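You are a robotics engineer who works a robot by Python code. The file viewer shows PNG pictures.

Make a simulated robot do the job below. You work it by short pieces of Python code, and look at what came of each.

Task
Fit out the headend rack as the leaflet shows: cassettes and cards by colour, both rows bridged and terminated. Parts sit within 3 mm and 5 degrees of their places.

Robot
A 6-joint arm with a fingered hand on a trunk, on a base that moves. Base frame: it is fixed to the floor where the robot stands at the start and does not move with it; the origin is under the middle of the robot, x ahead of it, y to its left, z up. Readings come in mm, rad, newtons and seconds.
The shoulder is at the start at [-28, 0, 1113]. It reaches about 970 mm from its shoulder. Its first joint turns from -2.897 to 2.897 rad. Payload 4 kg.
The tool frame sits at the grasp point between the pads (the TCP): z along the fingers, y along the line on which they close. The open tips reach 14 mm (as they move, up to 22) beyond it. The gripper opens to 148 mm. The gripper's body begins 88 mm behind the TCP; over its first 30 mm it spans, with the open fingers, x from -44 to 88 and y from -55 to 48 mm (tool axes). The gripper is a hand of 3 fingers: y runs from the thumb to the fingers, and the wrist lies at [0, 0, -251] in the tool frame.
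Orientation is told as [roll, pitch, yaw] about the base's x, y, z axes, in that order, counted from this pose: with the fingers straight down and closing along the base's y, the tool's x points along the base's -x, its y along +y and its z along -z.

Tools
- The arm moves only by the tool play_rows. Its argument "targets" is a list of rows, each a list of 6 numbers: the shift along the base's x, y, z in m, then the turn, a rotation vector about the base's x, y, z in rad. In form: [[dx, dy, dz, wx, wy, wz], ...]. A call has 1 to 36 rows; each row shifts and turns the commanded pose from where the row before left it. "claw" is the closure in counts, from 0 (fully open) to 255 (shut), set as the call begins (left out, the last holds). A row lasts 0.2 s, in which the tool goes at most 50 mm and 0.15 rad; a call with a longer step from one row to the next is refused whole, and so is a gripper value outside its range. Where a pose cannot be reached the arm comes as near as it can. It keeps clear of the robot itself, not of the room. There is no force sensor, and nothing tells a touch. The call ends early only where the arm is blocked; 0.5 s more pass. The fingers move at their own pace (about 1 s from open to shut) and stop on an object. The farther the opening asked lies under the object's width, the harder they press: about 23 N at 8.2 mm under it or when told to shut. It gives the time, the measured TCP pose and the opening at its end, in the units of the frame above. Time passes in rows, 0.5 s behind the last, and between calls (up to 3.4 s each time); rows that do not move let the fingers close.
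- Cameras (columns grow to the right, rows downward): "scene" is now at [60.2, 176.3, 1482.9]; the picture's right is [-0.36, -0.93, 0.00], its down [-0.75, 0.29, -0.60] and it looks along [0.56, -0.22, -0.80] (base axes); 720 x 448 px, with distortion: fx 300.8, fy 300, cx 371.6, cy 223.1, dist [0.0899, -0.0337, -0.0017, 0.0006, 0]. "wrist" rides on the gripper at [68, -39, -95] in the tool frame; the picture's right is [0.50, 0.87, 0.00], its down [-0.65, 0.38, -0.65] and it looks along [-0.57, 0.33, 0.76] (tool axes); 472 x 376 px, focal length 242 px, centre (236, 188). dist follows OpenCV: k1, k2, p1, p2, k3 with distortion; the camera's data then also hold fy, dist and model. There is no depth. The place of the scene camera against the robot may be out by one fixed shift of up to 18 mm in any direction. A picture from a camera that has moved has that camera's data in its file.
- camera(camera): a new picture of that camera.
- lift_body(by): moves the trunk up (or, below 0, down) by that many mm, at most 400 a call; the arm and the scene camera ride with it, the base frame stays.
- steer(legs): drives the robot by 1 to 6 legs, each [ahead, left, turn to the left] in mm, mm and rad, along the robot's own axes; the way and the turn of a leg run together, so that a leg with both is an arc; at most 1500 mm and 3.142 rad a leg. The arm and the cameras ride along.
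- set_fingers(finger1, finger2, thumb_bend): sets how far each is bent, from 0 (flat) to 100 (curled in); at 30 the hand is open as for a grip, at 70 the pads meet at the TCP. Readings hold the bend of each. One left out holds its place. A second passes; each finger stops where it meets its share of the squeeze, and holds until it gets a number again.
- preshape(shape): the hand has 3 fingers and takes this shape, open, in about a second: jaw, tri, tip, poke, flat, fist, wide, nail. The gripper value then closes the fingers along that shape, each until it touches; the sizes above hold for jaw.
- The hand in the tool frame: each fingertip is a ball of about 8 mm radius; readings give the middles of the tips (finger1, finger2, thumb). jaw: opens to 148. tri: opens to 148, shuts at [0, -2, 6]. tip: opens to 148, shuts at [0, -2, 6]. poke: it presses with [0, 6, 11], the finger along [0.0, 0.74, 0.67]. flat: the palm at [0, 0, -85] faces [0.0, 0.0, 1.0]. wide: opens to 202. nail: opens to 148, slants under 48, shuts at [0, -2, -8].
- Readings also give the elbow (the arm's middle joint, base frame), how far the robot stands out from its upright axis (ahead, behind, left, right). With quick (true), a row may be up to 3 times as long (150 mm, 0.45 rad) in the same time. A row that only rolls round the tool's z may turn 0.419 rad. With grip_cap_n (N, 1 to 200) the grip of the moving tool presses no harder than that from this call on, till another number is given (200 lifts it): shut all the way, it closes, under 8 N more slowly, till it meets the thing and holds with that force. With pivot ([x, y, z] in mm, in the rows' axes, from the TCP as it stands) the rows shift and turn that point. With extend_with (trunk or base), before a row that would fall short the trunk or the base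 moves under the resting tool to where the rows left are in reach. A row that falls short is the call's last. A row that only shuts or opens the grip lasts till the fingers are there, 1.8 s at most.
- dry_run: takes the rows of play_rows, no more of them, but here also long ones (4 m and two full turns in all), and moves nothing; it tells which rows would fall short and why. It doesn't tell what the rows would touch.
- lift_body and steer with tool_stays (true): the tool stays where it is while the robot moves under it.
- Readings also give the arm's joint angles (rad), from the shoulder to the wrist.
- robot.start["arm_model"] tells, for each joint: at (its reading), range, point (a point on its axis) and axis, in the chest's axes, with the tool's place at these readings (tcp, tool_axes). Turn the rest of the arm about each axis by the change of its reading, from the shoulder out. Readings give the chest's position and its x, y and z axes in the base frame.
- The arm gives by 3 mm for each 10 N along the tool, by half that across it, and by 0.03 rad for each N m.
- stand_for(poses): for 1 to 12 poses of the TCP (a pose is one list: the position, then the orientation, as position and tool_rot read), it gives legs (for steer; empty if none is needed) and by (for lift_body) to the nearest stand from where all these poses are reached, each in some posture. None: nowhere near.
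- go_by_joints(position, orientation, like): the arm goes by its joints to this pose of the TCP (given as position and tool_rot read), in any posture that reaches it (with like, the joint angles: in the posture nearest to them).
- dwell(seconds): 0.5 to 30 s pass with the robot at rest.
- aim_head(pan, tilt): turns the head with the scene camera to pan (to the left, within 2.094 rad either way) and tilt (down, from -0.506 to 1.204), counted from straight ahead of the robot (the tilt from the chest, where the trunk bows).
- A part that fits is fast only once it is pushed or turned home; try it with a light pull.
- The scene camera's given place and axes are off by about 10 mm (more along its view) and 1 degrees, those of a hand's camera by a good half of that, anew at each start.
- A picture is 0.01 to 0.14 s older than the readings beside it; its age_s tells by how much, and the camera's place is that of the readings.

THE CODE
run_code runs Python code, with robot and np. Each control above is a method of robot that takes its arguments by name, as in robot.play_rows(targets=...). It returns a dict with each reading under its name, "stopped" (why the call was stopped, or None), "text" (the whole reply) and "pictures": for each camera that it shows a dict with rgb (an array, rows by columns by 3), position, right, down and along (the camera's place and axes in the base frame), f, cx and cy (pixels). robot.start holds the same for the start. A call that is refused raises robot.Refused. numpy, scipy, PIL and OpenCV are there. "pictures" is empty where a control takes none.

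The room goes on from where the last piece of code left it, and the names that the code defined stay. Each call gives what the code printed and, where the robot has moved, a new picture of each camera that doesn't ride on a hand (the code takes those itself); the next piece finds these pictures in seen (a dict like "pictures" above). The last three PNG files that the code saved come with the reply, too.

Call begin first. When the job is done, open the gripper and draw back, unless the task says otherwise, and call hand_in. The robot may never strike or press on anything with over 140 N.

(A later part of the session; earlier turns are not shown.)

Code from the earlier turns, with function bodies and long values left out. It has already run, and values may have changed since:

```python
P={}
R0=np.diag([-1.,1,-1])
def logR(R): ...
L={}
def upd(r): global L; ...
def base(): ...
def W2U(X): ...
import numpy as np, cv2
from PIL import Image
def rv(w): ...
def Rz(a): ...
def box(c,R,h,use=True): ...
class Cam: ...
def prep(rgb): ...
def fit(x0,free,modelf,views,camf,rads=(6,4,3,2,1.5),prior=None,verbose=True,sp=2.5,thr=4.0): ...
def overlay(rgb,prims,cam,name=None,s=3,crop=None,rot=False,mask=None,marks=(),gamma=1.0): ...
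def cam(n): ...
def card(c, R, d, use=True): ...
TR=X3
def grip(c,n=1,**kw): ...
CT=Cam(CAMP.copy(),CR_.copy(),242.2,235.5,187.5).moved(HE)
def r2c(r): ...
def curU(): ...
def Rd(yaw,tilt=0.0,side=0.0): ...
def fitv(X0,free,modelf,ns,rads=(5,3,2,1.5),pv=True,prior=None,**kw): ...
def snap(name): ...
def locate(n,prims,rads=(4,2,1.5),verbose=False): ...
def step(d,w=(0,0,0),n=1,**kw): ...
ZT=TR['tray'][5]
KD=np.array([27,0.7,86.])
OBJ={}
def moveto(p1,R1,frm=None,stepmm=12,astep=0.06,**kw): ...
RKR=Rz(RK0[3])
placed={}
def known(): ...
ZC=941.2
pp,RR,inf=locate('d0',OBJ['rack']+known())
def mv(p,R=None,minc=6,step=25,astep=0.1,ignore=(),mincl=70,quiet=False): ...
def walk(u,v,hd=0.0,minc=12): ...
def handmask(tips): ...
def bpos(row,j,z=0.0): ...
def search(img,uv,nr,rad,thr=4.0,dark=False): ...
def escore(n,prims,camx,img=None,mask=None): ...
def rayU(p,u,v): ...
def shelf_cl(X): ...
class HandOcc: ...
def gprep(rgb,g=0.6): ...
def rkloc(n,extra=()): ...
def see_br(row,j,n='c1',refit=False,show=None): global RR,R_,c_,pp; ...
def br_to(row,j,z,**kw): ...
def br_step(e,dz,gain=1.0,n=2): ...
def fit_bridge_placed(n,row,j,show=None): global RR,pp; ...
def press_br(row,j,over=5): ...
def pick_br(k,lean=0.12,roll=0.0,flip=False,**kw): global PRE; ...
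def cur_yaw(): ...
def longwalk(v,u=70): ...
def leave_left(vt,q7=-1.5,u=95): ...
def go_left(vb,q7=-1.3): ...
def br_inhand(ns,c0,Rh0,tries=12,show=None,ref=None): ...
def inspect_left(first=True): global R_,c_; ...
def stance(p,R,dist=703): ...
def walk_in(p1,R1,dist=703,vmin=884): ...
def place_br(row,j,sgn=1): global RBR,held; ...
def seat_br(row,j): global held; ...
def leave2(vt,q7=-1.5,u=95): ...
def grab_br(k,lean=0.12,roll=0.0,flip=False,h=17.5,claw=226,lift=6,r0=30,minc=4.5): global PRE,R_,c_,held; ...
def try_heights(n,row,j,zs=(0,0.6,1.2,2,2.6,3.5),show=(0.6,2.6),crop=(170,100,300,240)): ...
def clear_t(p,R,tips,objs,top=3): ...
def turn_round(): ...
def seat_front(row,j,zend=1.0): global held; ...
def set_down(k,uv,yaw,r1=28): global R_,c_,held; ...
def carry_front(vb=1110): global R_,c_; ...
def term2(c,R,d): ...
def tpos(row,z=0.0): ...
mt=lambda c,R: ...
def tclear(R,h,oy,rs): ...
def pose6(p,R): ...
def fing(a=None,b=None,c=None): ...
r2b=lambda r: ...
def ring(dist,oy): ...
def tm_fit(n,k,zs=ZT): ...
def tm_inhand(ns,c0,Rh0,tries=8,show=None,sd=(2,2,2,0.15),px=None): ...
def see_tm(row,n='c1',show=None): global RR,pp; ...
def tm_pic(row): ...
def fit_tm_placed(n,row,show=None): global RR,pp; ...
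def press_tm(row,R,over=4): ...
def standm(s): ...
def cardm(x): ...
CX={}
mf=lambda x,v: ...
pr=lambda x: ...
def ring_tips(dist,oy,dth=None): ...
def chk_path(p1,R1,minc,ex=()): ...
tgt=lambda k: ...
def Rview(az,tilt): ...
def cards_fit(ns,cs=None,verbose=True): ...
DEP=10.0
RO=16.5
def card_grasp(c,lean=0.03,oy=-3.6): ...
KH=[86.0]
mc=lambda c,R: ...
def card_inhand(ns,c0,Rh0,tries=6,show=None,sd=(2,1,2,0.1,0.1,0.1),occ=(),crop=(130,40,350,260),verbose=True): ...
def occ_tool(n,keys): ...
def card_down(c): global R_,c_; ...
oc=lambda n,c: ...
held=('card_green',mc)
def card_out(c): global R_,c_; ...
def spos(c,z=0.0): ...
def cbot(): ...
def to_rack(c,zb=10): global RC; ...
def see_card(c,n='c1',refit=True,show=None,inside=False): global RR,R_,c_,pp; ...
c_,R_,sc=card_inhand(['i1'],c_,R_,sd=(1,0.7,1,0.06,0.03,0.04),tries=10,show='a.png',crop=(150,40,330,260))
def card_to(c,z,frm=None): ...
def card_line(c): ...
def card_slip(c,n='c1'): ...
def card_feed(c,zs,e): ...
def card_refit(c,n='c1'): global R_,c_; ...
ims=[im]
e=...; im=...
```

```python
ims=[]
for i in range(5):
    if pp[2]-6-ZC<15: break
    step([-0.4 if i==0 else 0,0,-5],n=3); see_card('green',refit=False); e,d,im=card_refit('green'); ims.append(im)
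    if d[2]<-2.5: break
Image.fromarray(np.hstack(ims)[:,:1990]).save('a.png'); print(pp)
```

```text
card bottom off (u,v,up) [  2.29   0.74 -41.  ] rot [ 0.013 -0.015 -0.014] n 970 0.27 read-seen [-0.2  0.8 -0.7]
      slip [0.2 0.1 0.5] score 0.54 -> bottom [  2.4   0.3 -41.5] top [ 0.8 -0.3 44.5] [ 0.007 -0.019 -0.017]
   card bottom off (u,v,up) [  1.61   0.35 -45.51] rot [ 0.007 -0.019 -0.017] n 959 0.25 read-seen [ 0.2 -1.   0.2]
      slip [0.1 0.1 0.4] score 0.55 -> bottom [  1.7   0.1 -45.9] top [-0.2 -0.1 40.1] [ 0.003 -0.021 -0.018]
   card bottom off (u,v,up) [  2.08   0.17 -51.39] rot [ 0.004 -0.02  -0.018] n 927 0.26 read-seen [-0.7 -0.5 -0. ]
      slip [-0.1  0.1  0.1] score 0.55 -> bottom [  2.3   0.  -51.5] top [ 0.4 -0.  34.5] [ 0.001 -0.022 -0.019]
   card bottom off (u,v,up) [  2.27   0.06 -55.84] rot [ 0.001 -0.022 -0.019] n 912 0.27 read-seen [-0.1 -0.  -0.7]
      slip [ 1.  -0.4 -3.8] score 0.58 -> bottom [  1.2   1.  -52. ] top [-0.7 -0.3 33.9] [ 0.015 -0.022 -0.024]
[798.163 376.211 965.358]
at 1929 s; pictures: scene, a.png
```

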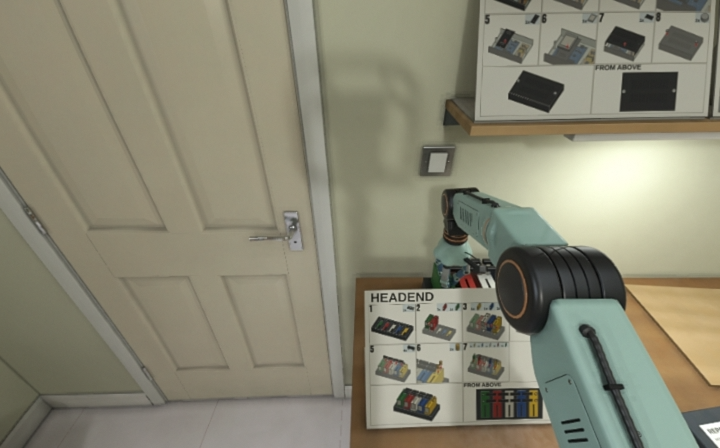

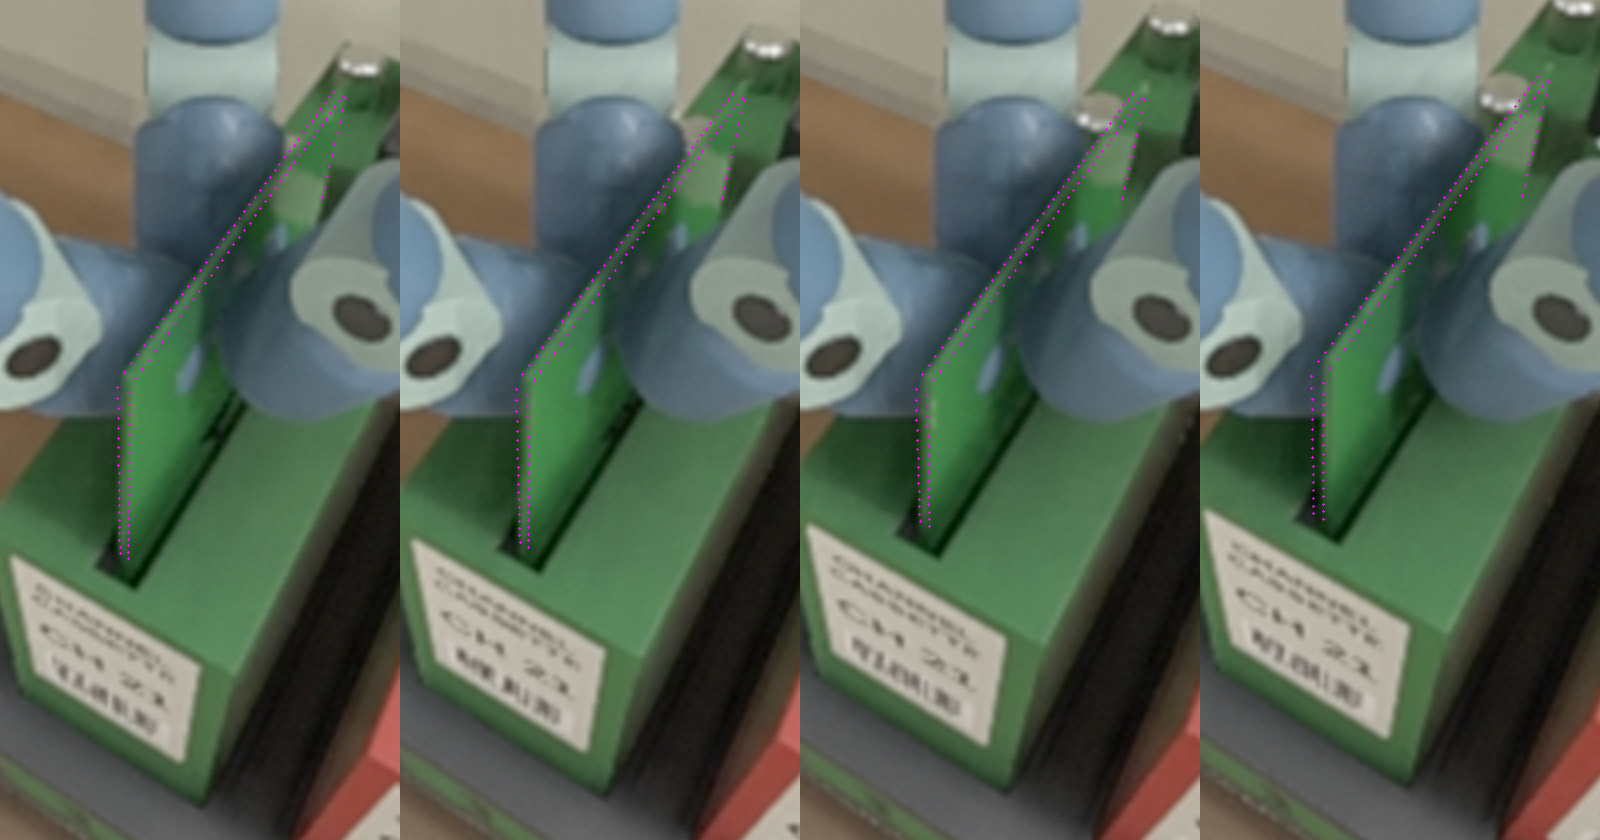

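```python
def cardp(c,x): return card(spos(c,x[2])+RKR@[x[0],x[1],0],RKR@rv(x[3:6]),[KD[0],KD[1],KH[0]],'nobot')
def fit_card_placed(ns,c,show=None,z0s=(34,31,37,42)):
    global pp,RR
    cms={}; Vs=[]
    for n in ns:
        pp,RR,inf=locate(n,OBJ['rack']+[p for k,v in placed.items() if k!=('c',c) for p in v]+[(k,cc,R,h+1.5,False) for k,cc,R,h,u in cardp(c,np.array([0,0,35,0,0,0.]))],rads=(3,2,1.5))
        cms[n]=Cam(pp+RR@CT.o,RR@CT.R,CT.f,CT.cx,CT.cy); Vs.append(dict(n=n,img=prep(P[n]['rgb']),mask=handmask(P[n]['tips'])))
    occ=[(k,cc,R,h,False) for kk,v in placed.items() if kk==c or (isinstance(kk,tuple) and kk[0]=='c' and kk[1]!=c) for k,cc,R,h,u in v if k=='box']; best=None
    for z0 in z0s:
        for v0 in (0,1.2,-1.2):
            mf=lambda x,v: cardp(c,x['x'])+occ
            X,inf=fit(dict(x=np.array([0,v0,z0,-v0/60,0,0.])),dict(x=None),mf,Vs,lambda x,v:cms[v['n']],rads=(4,2.5,1.5),verbose=False,sp=1.5,thr=3,prior=lambda x:np.r_[x['x'][0]/0.8,(x['x'][1]+x['x'][3]*60)/0.3,x['x'][3]/0.03,x['x'][4]/0.005,x['x'][5]/0.01])
            sc=np.mean([escore(n,mf(X,None),cms[n]) for n in ns])
            if best is None or sc>best[0]: best=(sc,X['x'],mf(X,None))
    print('   card',c,'top',best[1][:3].round(2),'rot',best[1][3:].round(3),'score',round(best[0],2))
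    if show:
        cm=cms[ns[-1]]; x,y=cm.proj(np.array([spos(c,20)]))[0].astype(int); overlay(P[ns[-1]]['rgb'],best[2],cm,show,mask=Vs[-1]['mask'],s=5,crop=(max(0,x-90),max(0,y-90),x+90,y+90),rot=True,gamma=0.7)
    return best
def press_card(c,x,over=4):
    R=RKR@R0; tgt=spos(c,x[2]+8)+RKR@[x[0],x[1],0]-R@[0,2.5,6]
    moveto(tgt+[0,0,10],R,(pp,RR),stepmm=8); grip(252,3,grip_cap_n=200)
    snap('pr'); a,Ra,_=locate('pr',OBJ['rack']+known(),rads=(3,2,1.5)); d=tgt-a; step([d[0]*.7,d[1]*.7,d[2]-over],n=5); snap('pr'); a=locate('pr',OBJ['rack']+known(),rads=(3,2,1.5))[0]
    print('pressed: off aim',(a-tgt).round(1),np.round(L['fingertips']).astype(int).tolist()); overlay(P['pr']['rgb'],[],CT,'b.png',s=4,crop=(140,50,340,250),rot=True,gamma=0.7)
    step([0,0,over+10],n=3); grip(r2c(45),2)
def card_finish(c):
    global held
    grip(r2c(21),3); held=None; step([0,0,30],n=4); grip(r2c(45),2); snap('d0'); b=fit_card_placed(['d0'],c,'a.png')
    placed[('c',c)]=OBJ['card_'+c]=cardp(c,b[1])
    if b[0]<0.4 or b[1][2]>45: raise RuntimeError('check card')
    press_card(c,b[1]); snap('d1'); b=fit_card_placed(['d1'],c,'c.png'); placed[('c',c)]=OBJ['card_'+c]=cardp(c,b[1])
card_finish('green')
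```

```text
card green top [ 0.45 -0.9  34.34] rot [ 0.015  0.    -0.002] score 0.56
pressed: off aim [0.2 0.5 3.2] [[6, 4, 6], [-6, 4, 6], [0, -4, 6]]
   card green top [ 0.21 -0.82 34.66] rot [ 0.014  0.001 -0.002] score 0.54
at 1940 s; pictures: scene, a.png, b.png, c.png
```

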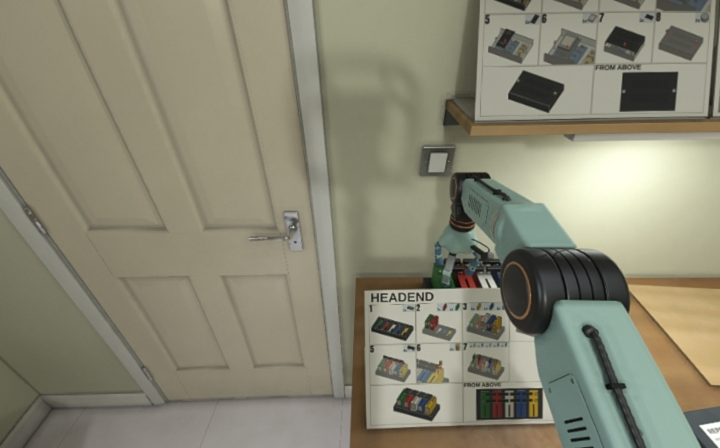

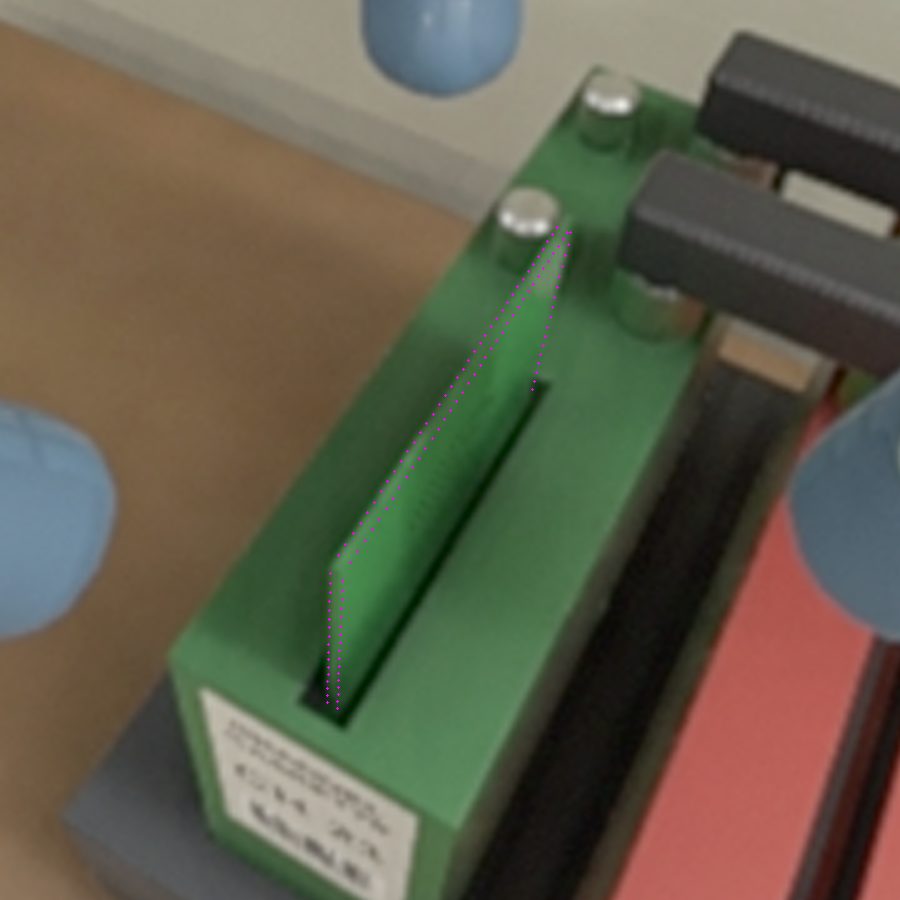

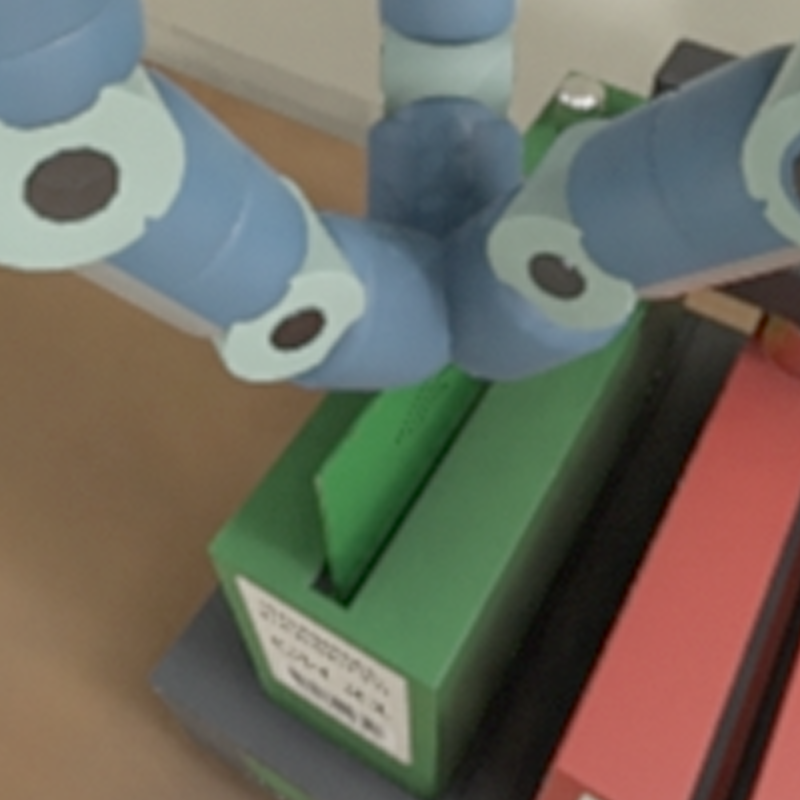

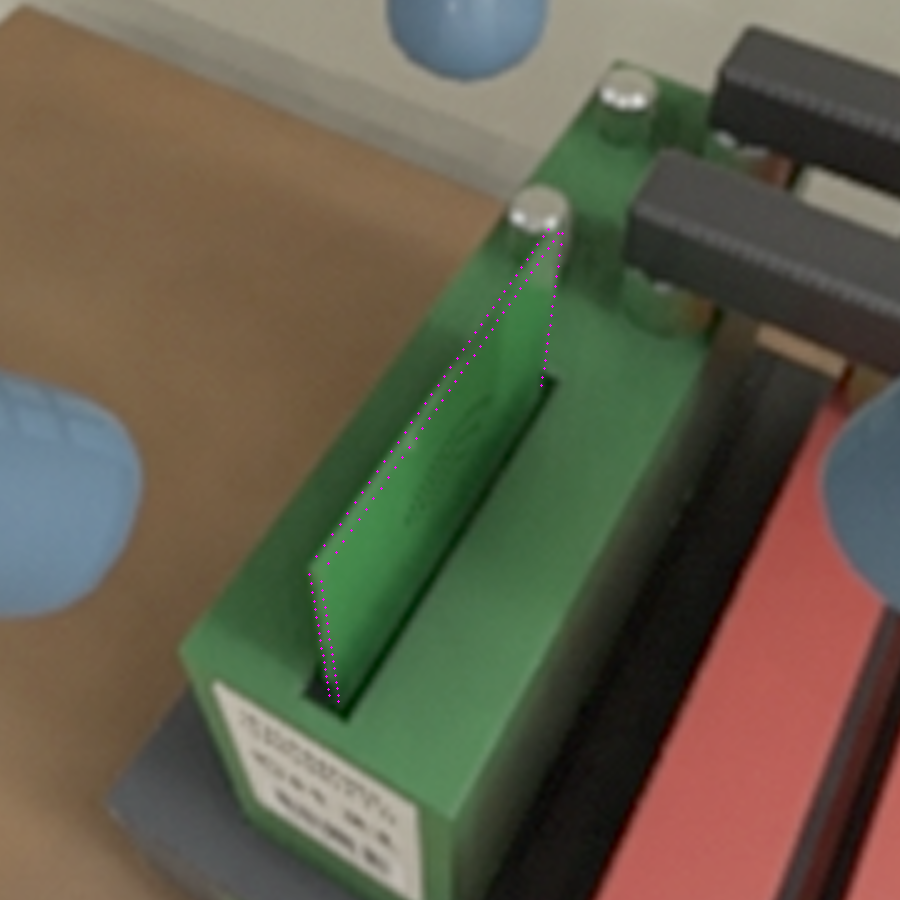

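```python
def from_rack(v):
    p=curU()[0]; o=W2U(base()[0]); mv([p[0]-5,p[1],1008],Rd(0,0.03),quiet=True); walk(80,o[1]) if False else None
    walk(100,-60,minc=8); o=W2U(base()[0]); mv([o[0]+600,o[1],1010],Rd(0,0.03),quiet=True); walk(50,v); upd(robot.aim_head(pan=-0.2,tilt=0.85))
def card_over(c):
    grip(r2c(RO),2,grip_cap_n=8); p,R=card_grasp(c); mv(p+[0,0,70],R,quiet=True); snap('k1'); mv(p+[0,0,28],R,minc=4); snap('k2'); cards_fit(['k1','k2'])
DEP=11.5
from_rack(CX['red'][1]+3); card_over('red'); card_down('red')
```

```text
walk (100, -60, 0.0) clear (21.2, 'card_green', 'f20', np.int64(0)) base now [100.5 -52.5   0. ] 0.001
walk (50, np.float64(-617.1165537618153), 0.0) clear (77.9, 'card_blue', 'f10', np.int64(21)) base now [  48.6 -610.8    0. ] -0.006
mv [ 635. -617.  939.] q [-0.01  0.75  0.    1.45 -0.05  0.83 -1.46] shelf 204 clear (10.7, 'card_red', 'f10', np.int64(3))
   white [ 645.835 -468.218  916.049   -0.054   -0.044   -0.005] moved [-0.3  0.  -0. ]
   blue [ 640.484 -543.651  916.506   -0.045   -0.041   -0.002] moved [ 0.2  0.2 -0.1]
   yellow [ 637.248 -581.764  916.426   -0.054   -0.054   -0.   ] moved [-0.8  0.5 -0.1]
   red [ 634.63  -618.911  916.152   -0.057   -0.055    0.   ] moved [-0.8  1.2 -0. ]
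[(2.7, 'card_red', 'f20'), (8.2, 'card_yellow', 'f10'), (43.5, 'stand', 'f10')]
   red [ 633.829 -619.961  916.053   -0.068   -0.051    0.001] moved [-0.8 -1.1 -0.1]
  card inhand grip pt [-1.01 -4.    6.05] bottom [ 1.26 -5.34 80.5 ] [ 0.018  0.031 -0.001] score 0.75 n 149 [[15.0, 8.6, 6.1], [-14.4, 8.0, 6.0], [0.7, -17.7, 6.3]]
at 1958 s; pictures: scene, a.png
```

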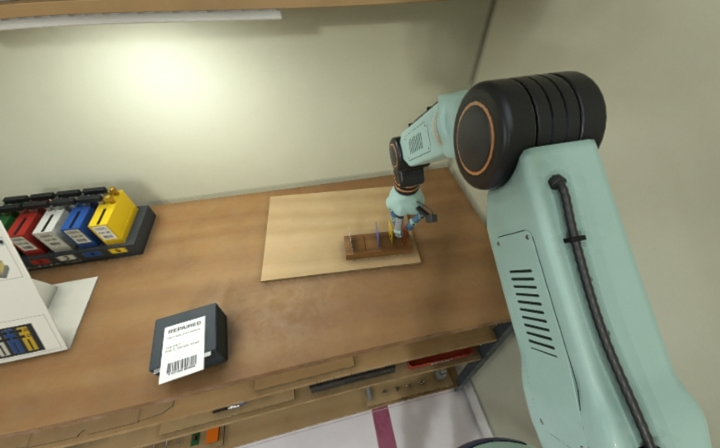

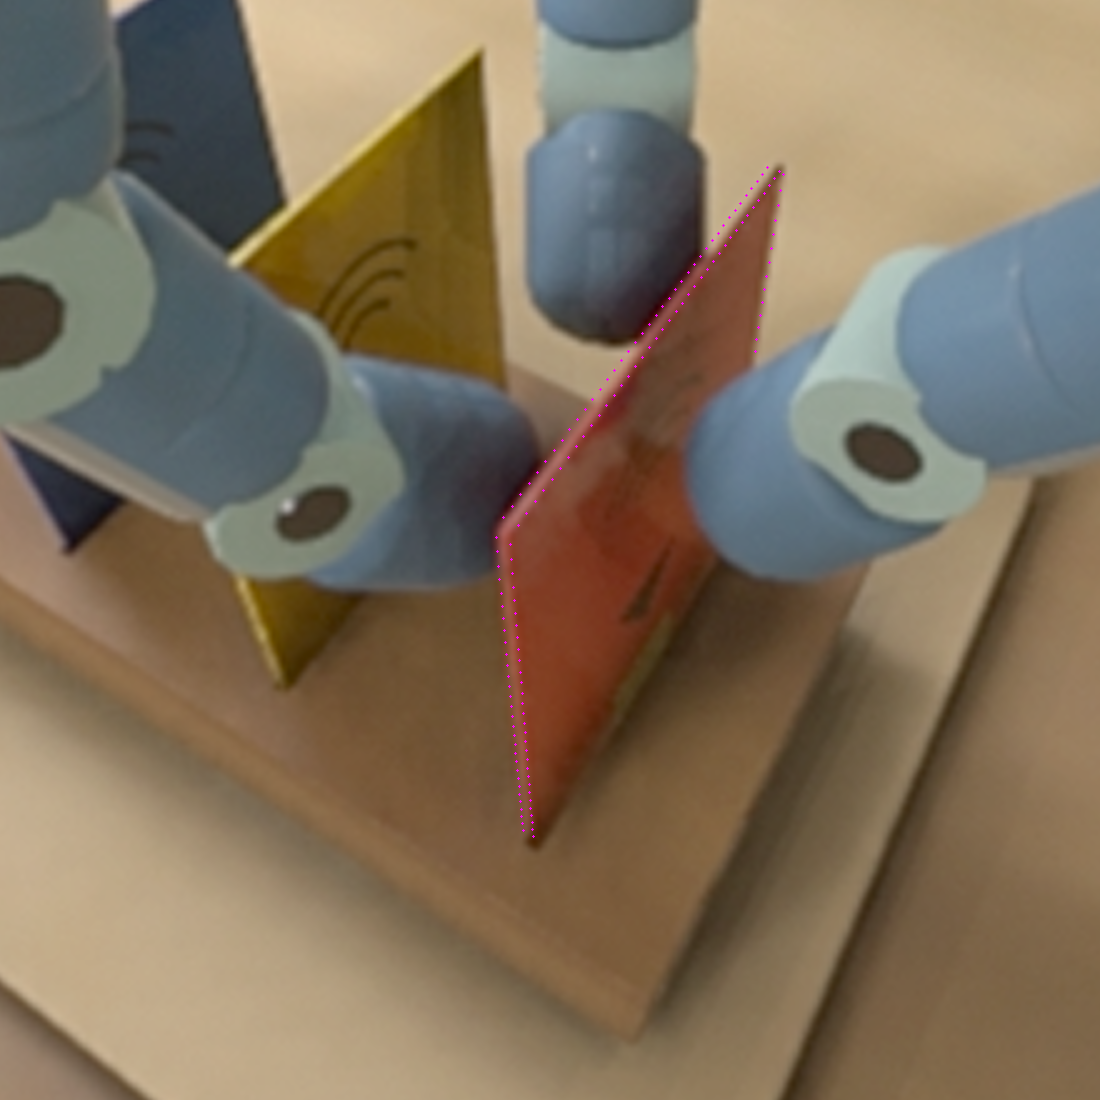

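```python
def card_take(c,claw=251):
    global c_,R_,held
    y=(c_+R_@[0,0,-DEP])[1]
    if abs(y+2.2)>0.7: step([0,y+2.2,0]); c_=c_+[0,-(y+2.2),0]
    grip(claw,6,grip_cap_n=9); held=('card_'+c,mc); step(np.array([0,0.04,1])*6,n=3); snap('c2'); c_,R_,sc=card_inhand(['c2'],c_,R_,sd=(1.5,1.5,3,0.05,0.03,0.08),occ=oc('c2',c),show='b.png')
    if sc<0.5 or (c_+R_@[0,0,-DEP])[2]>8.5: raise RuntimeError('slipped?')
    card_out(c); card_settle()
def card_settle():
    global c_,R_
    for i in range(3):
        upd(robot.dwell(seconds=2.5)); snap('i1'); z0=c_[2]; c_,R_,sc=card_inhand(['i1'],c_,R_,sd=(1.5,1,2,0.15,0.04,0.08),tries=5)
        if abs(c_[2]-z0)<0.3: break
    card_pin(['i1'])
def card_pin(ns,show='a.png'):
    """refit with the grip point held between the pads"""
    global c_,R_
    t=np.array(P[ns[-1]]['tips']); ym=0.5*((t[0,1]+t[1,1])/2+t[2,1])*0.4-2.15*0.6; g=c_+R_@[0,0,-DEP]; ray=(g-CT.o)/np.linalg.norm(g-CT.o)
    c_,R_,sc=card_inhand(ns,c_+ray*(ym-g[1])/ray[1],R_,sd=(1.5,0.05,2,0.05,0.03,0.04),tries=6,show=show,crop=(150,40,330,260))
card_take('red')
```

```text
card inhand grip pt [-1.7  -1.77  6.17] bottom [ 0.91 -2.59 80.62] [0.011 0.035 0.001] score 0.81 n 152 [[6.9, 4.1, 6.5], [-6.3, 3.9, 6.4], [0.3, -8.0, 6.2]]
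  card inhand grip pt [-1.78 -1.77  6.44] bottom [ 2.19 -2.66 80.83] [0.012 0.053 0.   ] score 0.81 n 209 [[6.9, 4.1, 6.5], [-6.3, 3.9, 6.4], [0.3, -8.0, 6.2]]
  card inhand grip pt [-1.73 -1.82  6.29] bottom [ 2.26 -1.19 80.68] [-0.007  0.054  0.055] score 0.1 n 45 [[5.9, 1.5, 5.1], [-5.6, 2.0, 4.8], [-0.4, -5.9, 5.5]]
  card inhand grip pt [-1.23 -1.61  6.58] bottom [ 2.85 -2.09 80.96] [0.008 0.055 0.042] score 0.09 n 96 [[5.9, 1.5, 5.1], [-5.6, 2.0, 4.8], [-0.4, -5.9, 5.5]]
  card inhand grip pt [-2.04 -1.77  5.89] bottom [ 3.05  0.06 80.2 ] [-0.021  0.07   0.101] score 0.1 n 49 [[5.9, 1.5, 5.1], [-5.6, 2.0, 4.8], [-0.4, -5.9, 5.5]]
  card inhand grip pt [-1.96 -2.15  6.6 ] bottom [ 3.46  2.8  80.73] [-0.061  0.078  0.159] score 0.08 n 31 [[5.9, 1.5, 5.1], [-5.6, 2.0, 4.8], [-0.4, -5.9, 5.5]]
  card inhand grip pt [-1.21 -2.35  7.58] bottom [ 3.57  4.25 81.63] [-0.082  0.073  0.207] score 0.08 n 27 [[5.9, 1.5, 5.1], [-5.6, 2.0, 4.8], [-0.4, -5.9, 5.5]]
  card inhand grip pt [-1.35 -2.12  7.44] bottom [ 3.65  7.37 81.16] [-0.12   0.08   0.205] score 0.07 n 29 [[5.9, 1.5, 5.1], [-5.6, 2.0, 4.8], [-0.4, -5.9, 5.5]]
at 1977 s; pictures: scene, b.png, a.png
```

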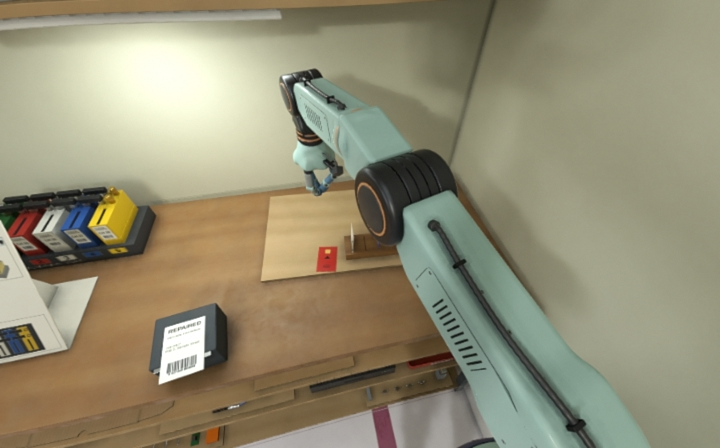

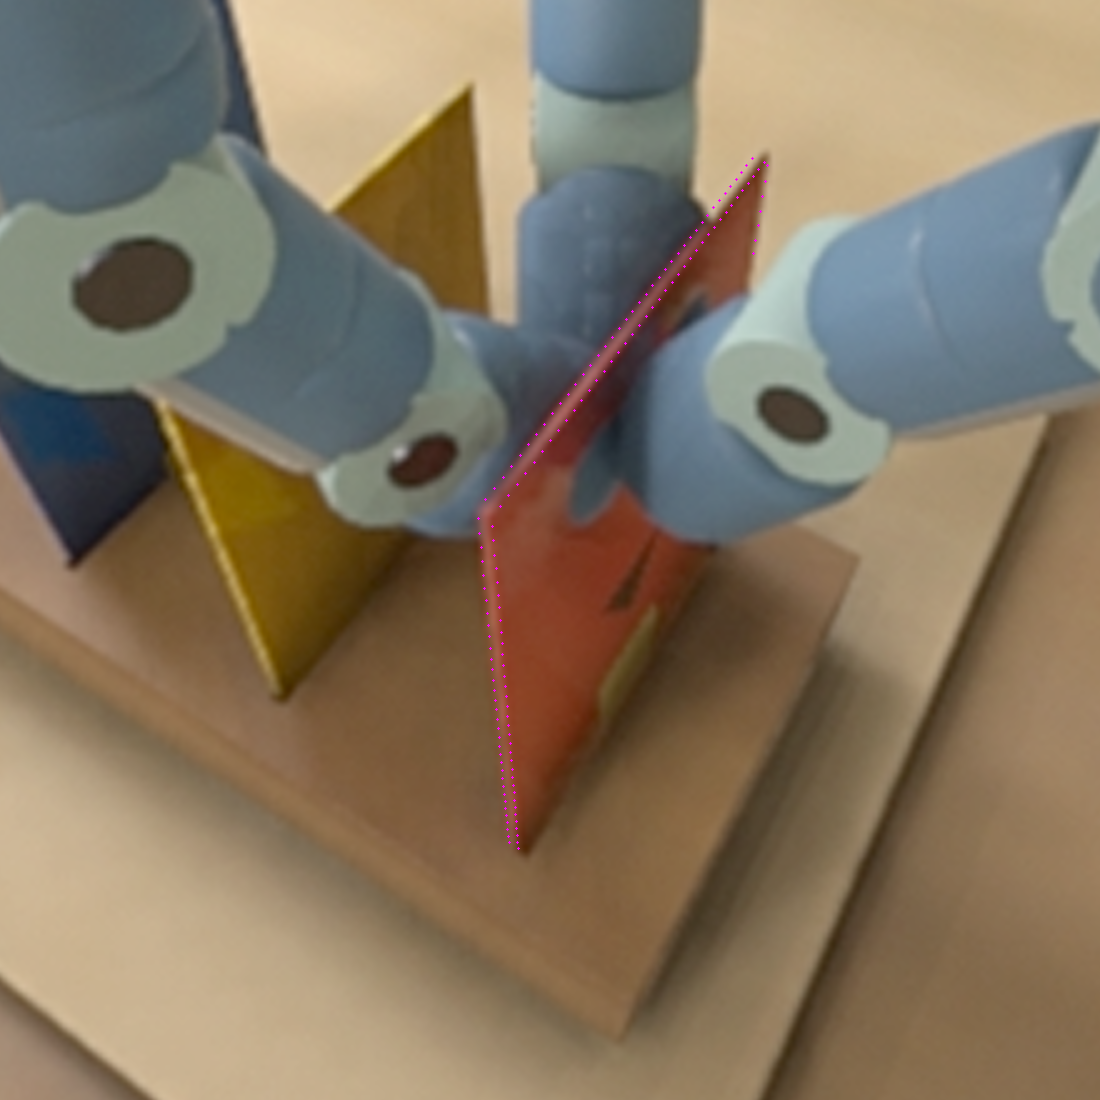

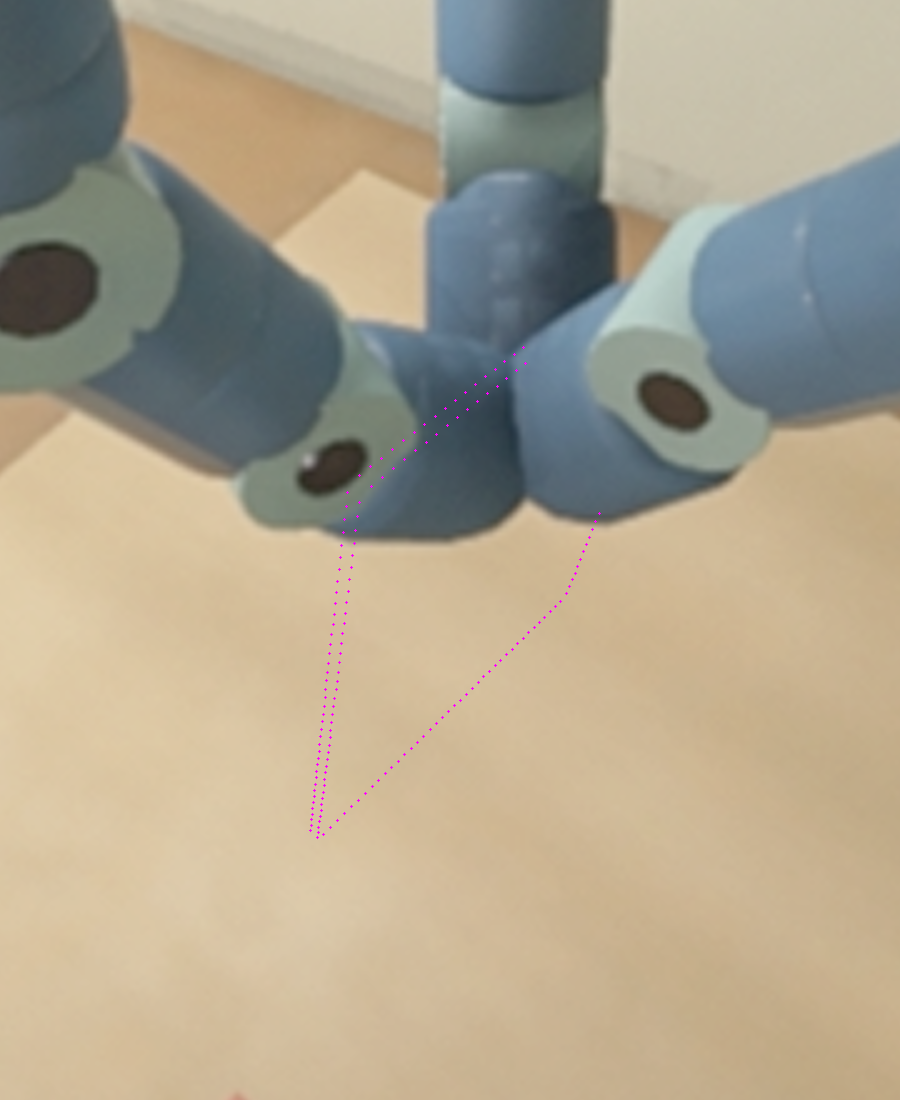

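```python
held=None; grip(r2c(60),2,grip_cap_n=200)
mv([620,-400,985],Rd(0,0.0),quiet=True); snap('f1'); mv([610,-370,915],Rd(0,0.0),quiet=True); snap('f2'); mv([620,-380,930],Rd(-1.2,0.0),quiet=True); snap('f3')
for n,s in (('f1','a.png'),('f2','b.png'),('f3','c.png')):
    overlay(P[n]['rgb'],OBJ['stand']+[p for c in CX for p in OBJ['card_'+c]],cam(n),s,s=3,rot=True,mask=handmask(P[n]['tips']))
```

```text
at 1984 s; pictures: scene, a.png, b.png, c.png
```

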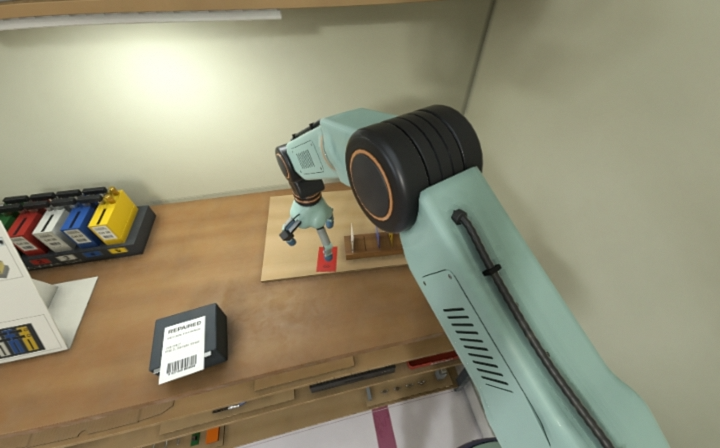

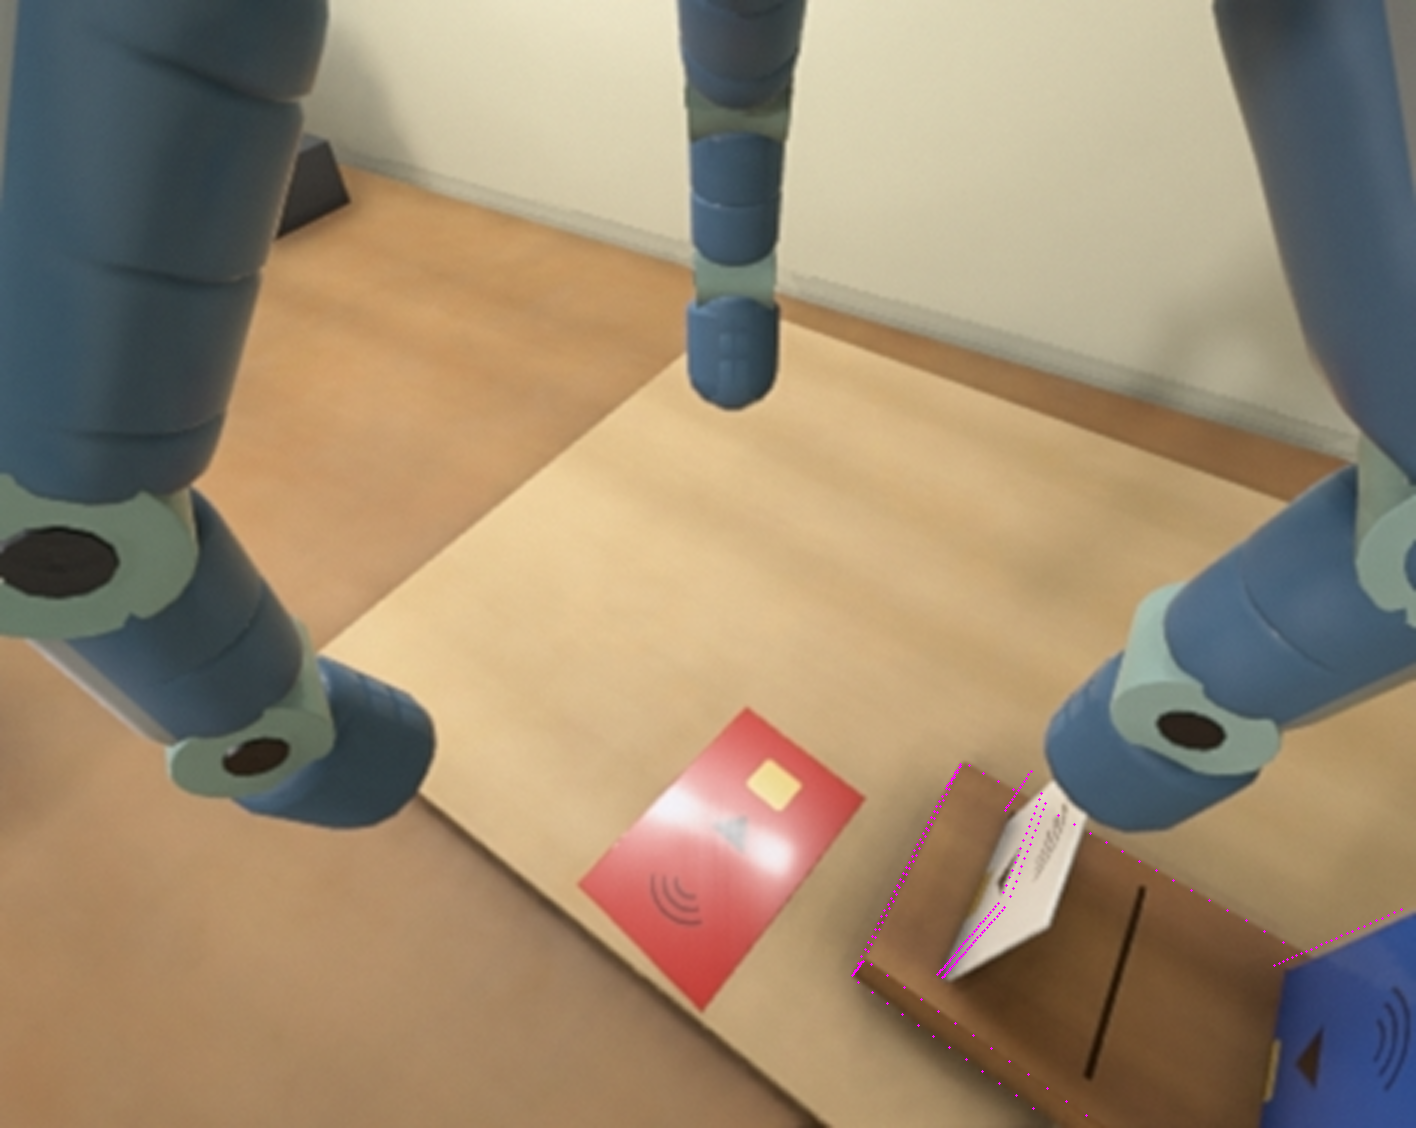

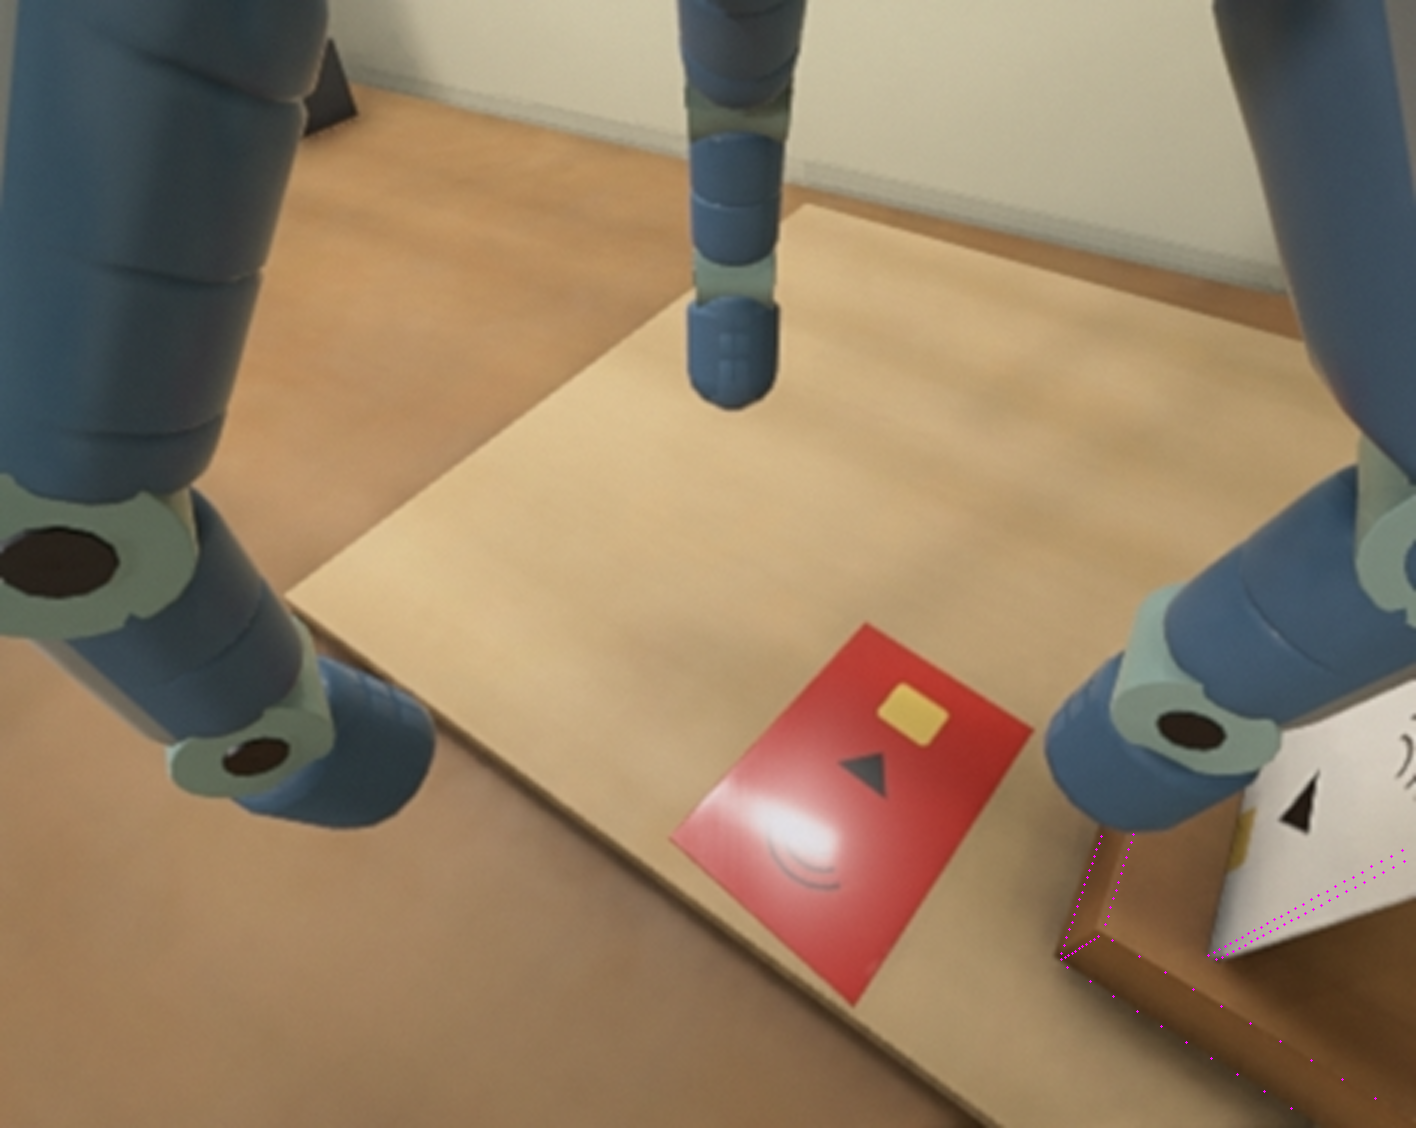

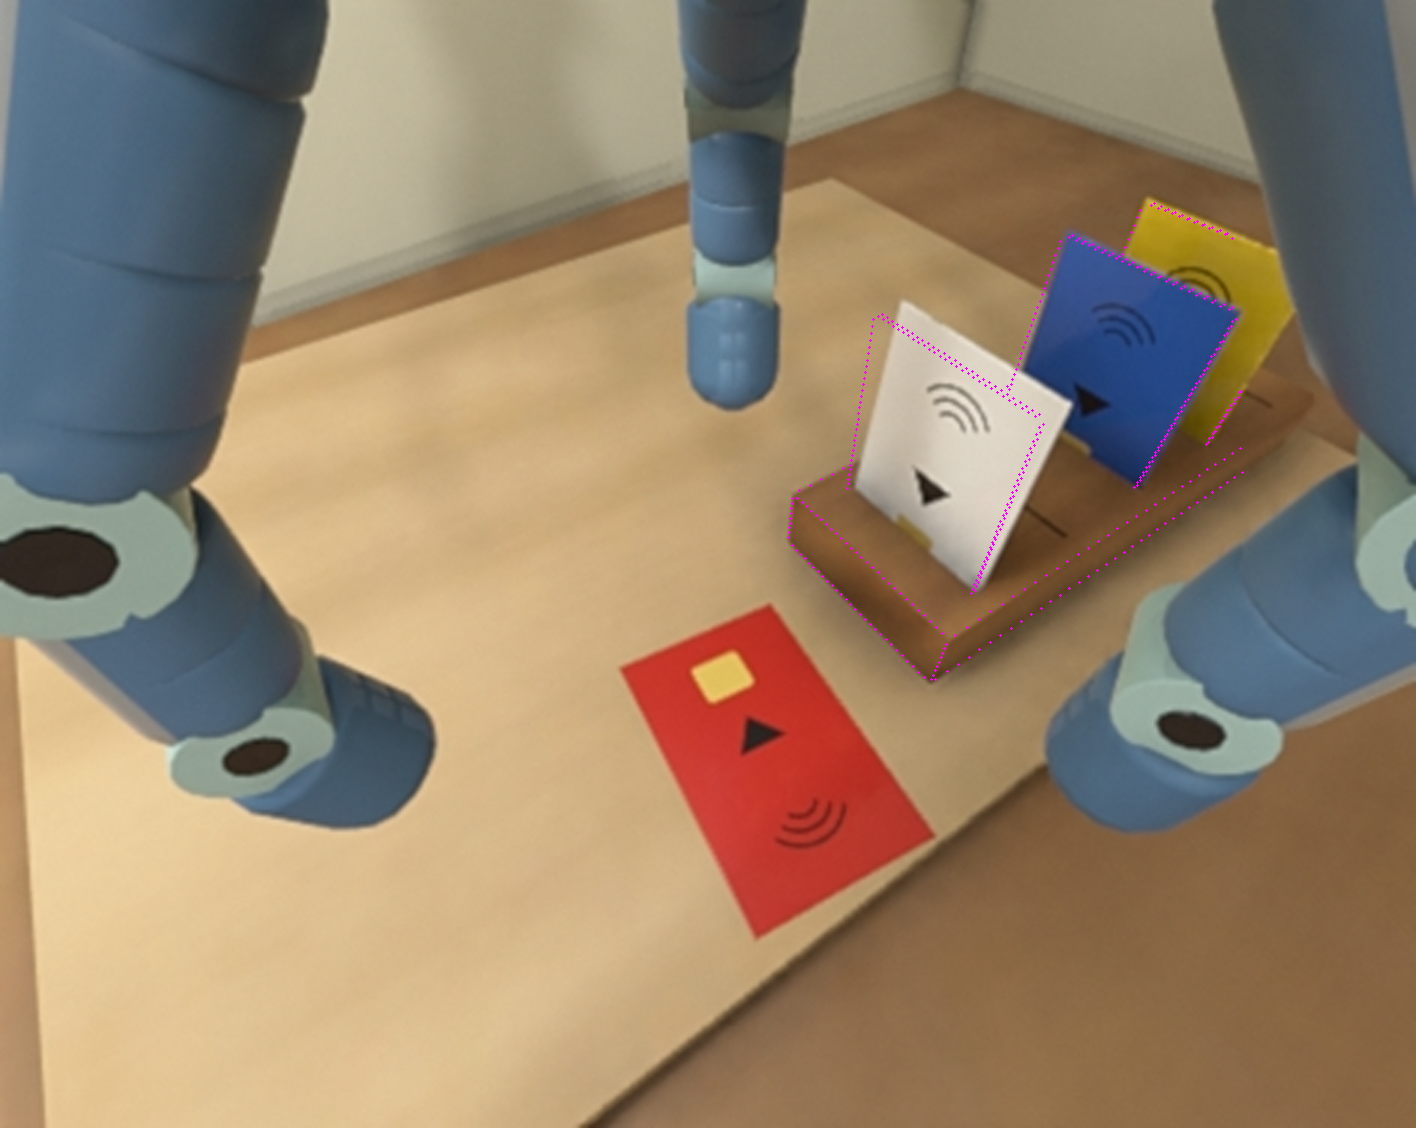

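```python
def flatm(x,zs): return [box([x[0],x[1],zs+0.7],Rz(x[2]),[43,27,0.7],'top')]
cn=cam('f2'); cor=[np.array([471-a/3,375-b/3]) for a,b in ((670,838),(866,622),(1034,730),(855,1005))]
print([m for m in dir(cn) if not m.startswith('_')])
def hit(cm,uv,z):
    d=cm.R@np.array([(uv[0]-cm.cx)/cm.f,(uv[1]-cm.cy)/cm.f,1]); return cm.o+d*(z-cm.o[2])/d[2]
Q=np.array([hit(cn,u,ZT+1.4) for u in cor]); print(Q.round(1)); d=(Q[1]-Q[0]+Q[2]-Q[3])/2
X,V=fitv(dict(x=np.r_[Q.mean(0)[:2],np.arctan2(d[1],d[0])],h=np.array([43,27.])),dict(x=None,h=None),lambda x,v:[box([*x['x'][:2],ZT+0.7],Rz(x['x'][2]),[*x['h'],0.7],'top')],['f1','f2','f3'])
RED=X['x']; print(RED,X['h']); OBJ['card_red']=flatm(RED,ZT)
CX['white']=CX['white']+[0,-6,0,0,0.085,0]; OBJ['card_white']=cardm(CX['white']); cards_fit(['f1','f3'],['white'])
def card_grasp(c,lean=0.03,oy=-3.2):
    x=CX[c]; Rc=Rz(TR['stand'][2]+0.005)@rv([0.035*np.sign(x[4]),0,0]); R=Rc@rv([0,-lean,0])@R0
    return x[:3]+Rc@[0,0,-DEP]-R@[0,oy,6],R
DEP=13.0
mv([630,-420,985],Rd(-0.6),quiet=True); card_over('white'); card_down('white')
```

```text
['R', 'cx', 'cy', 'dist', 'f', 'fy', 'moved', 'o', 'onz', 'proj', 'ray']
[[ 591.6 -363.6  829.6]
 [ 674.4 -379.8  829.6]
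 [ 664.1 -431.6  829.6]
 [ 581.8 -415.6  829.6]]
fit n 357 med 0.07 inl 0.99
[ 627.833 -397.659   -0.191] [42.515 26.715]
   white [ 644.507 -476.627  916.723   -0.056    0.044   -0.007] moved [-1.3 -2.4  0.7]
mv [ 645. -473.  938.] q [-0.22  0.81  0.    1.34  0.01  0.88 -1.29] shelf 194 clear (10.3, 'card_white', 'f10', np.int64(3))
   white [ 644.69  -475.867  916.666   -0.042    0.057   -0.006] moved [ 0.2  0.8 -0.1]
   blue [ 640.34  -543.7    916.38    -0.081   -0.059   -0.002] moved [-0.1 -0.  -0.1]
   yellow [ 636.699 -581.405  916.366   -0.067   -0.06    -0.   ] moved [-0.5  0.4 -0.1]
[(1.6, 'card_white', 'f20'), (25.1, 'card_blue', 'th1'), (42.9, 'stand', 'th0')]
   white [ 644.539 -475.926  916.658   -0.066    0.056   -0.006] moved [-0.2 -0.1 -0. ]
  card inhand grip pt [ 1.53 -2.99  6.32] bottom [ 3.64 -1.16 79.26] [-0.025  0.029  0.001] score 0.9 n 147 [[14.0, 7.8, 5.9], [-13.6, 8.3, 5.6], [0.0, -17.1, 5.7]]
at 1993 s; pictures: scene, a.png
```

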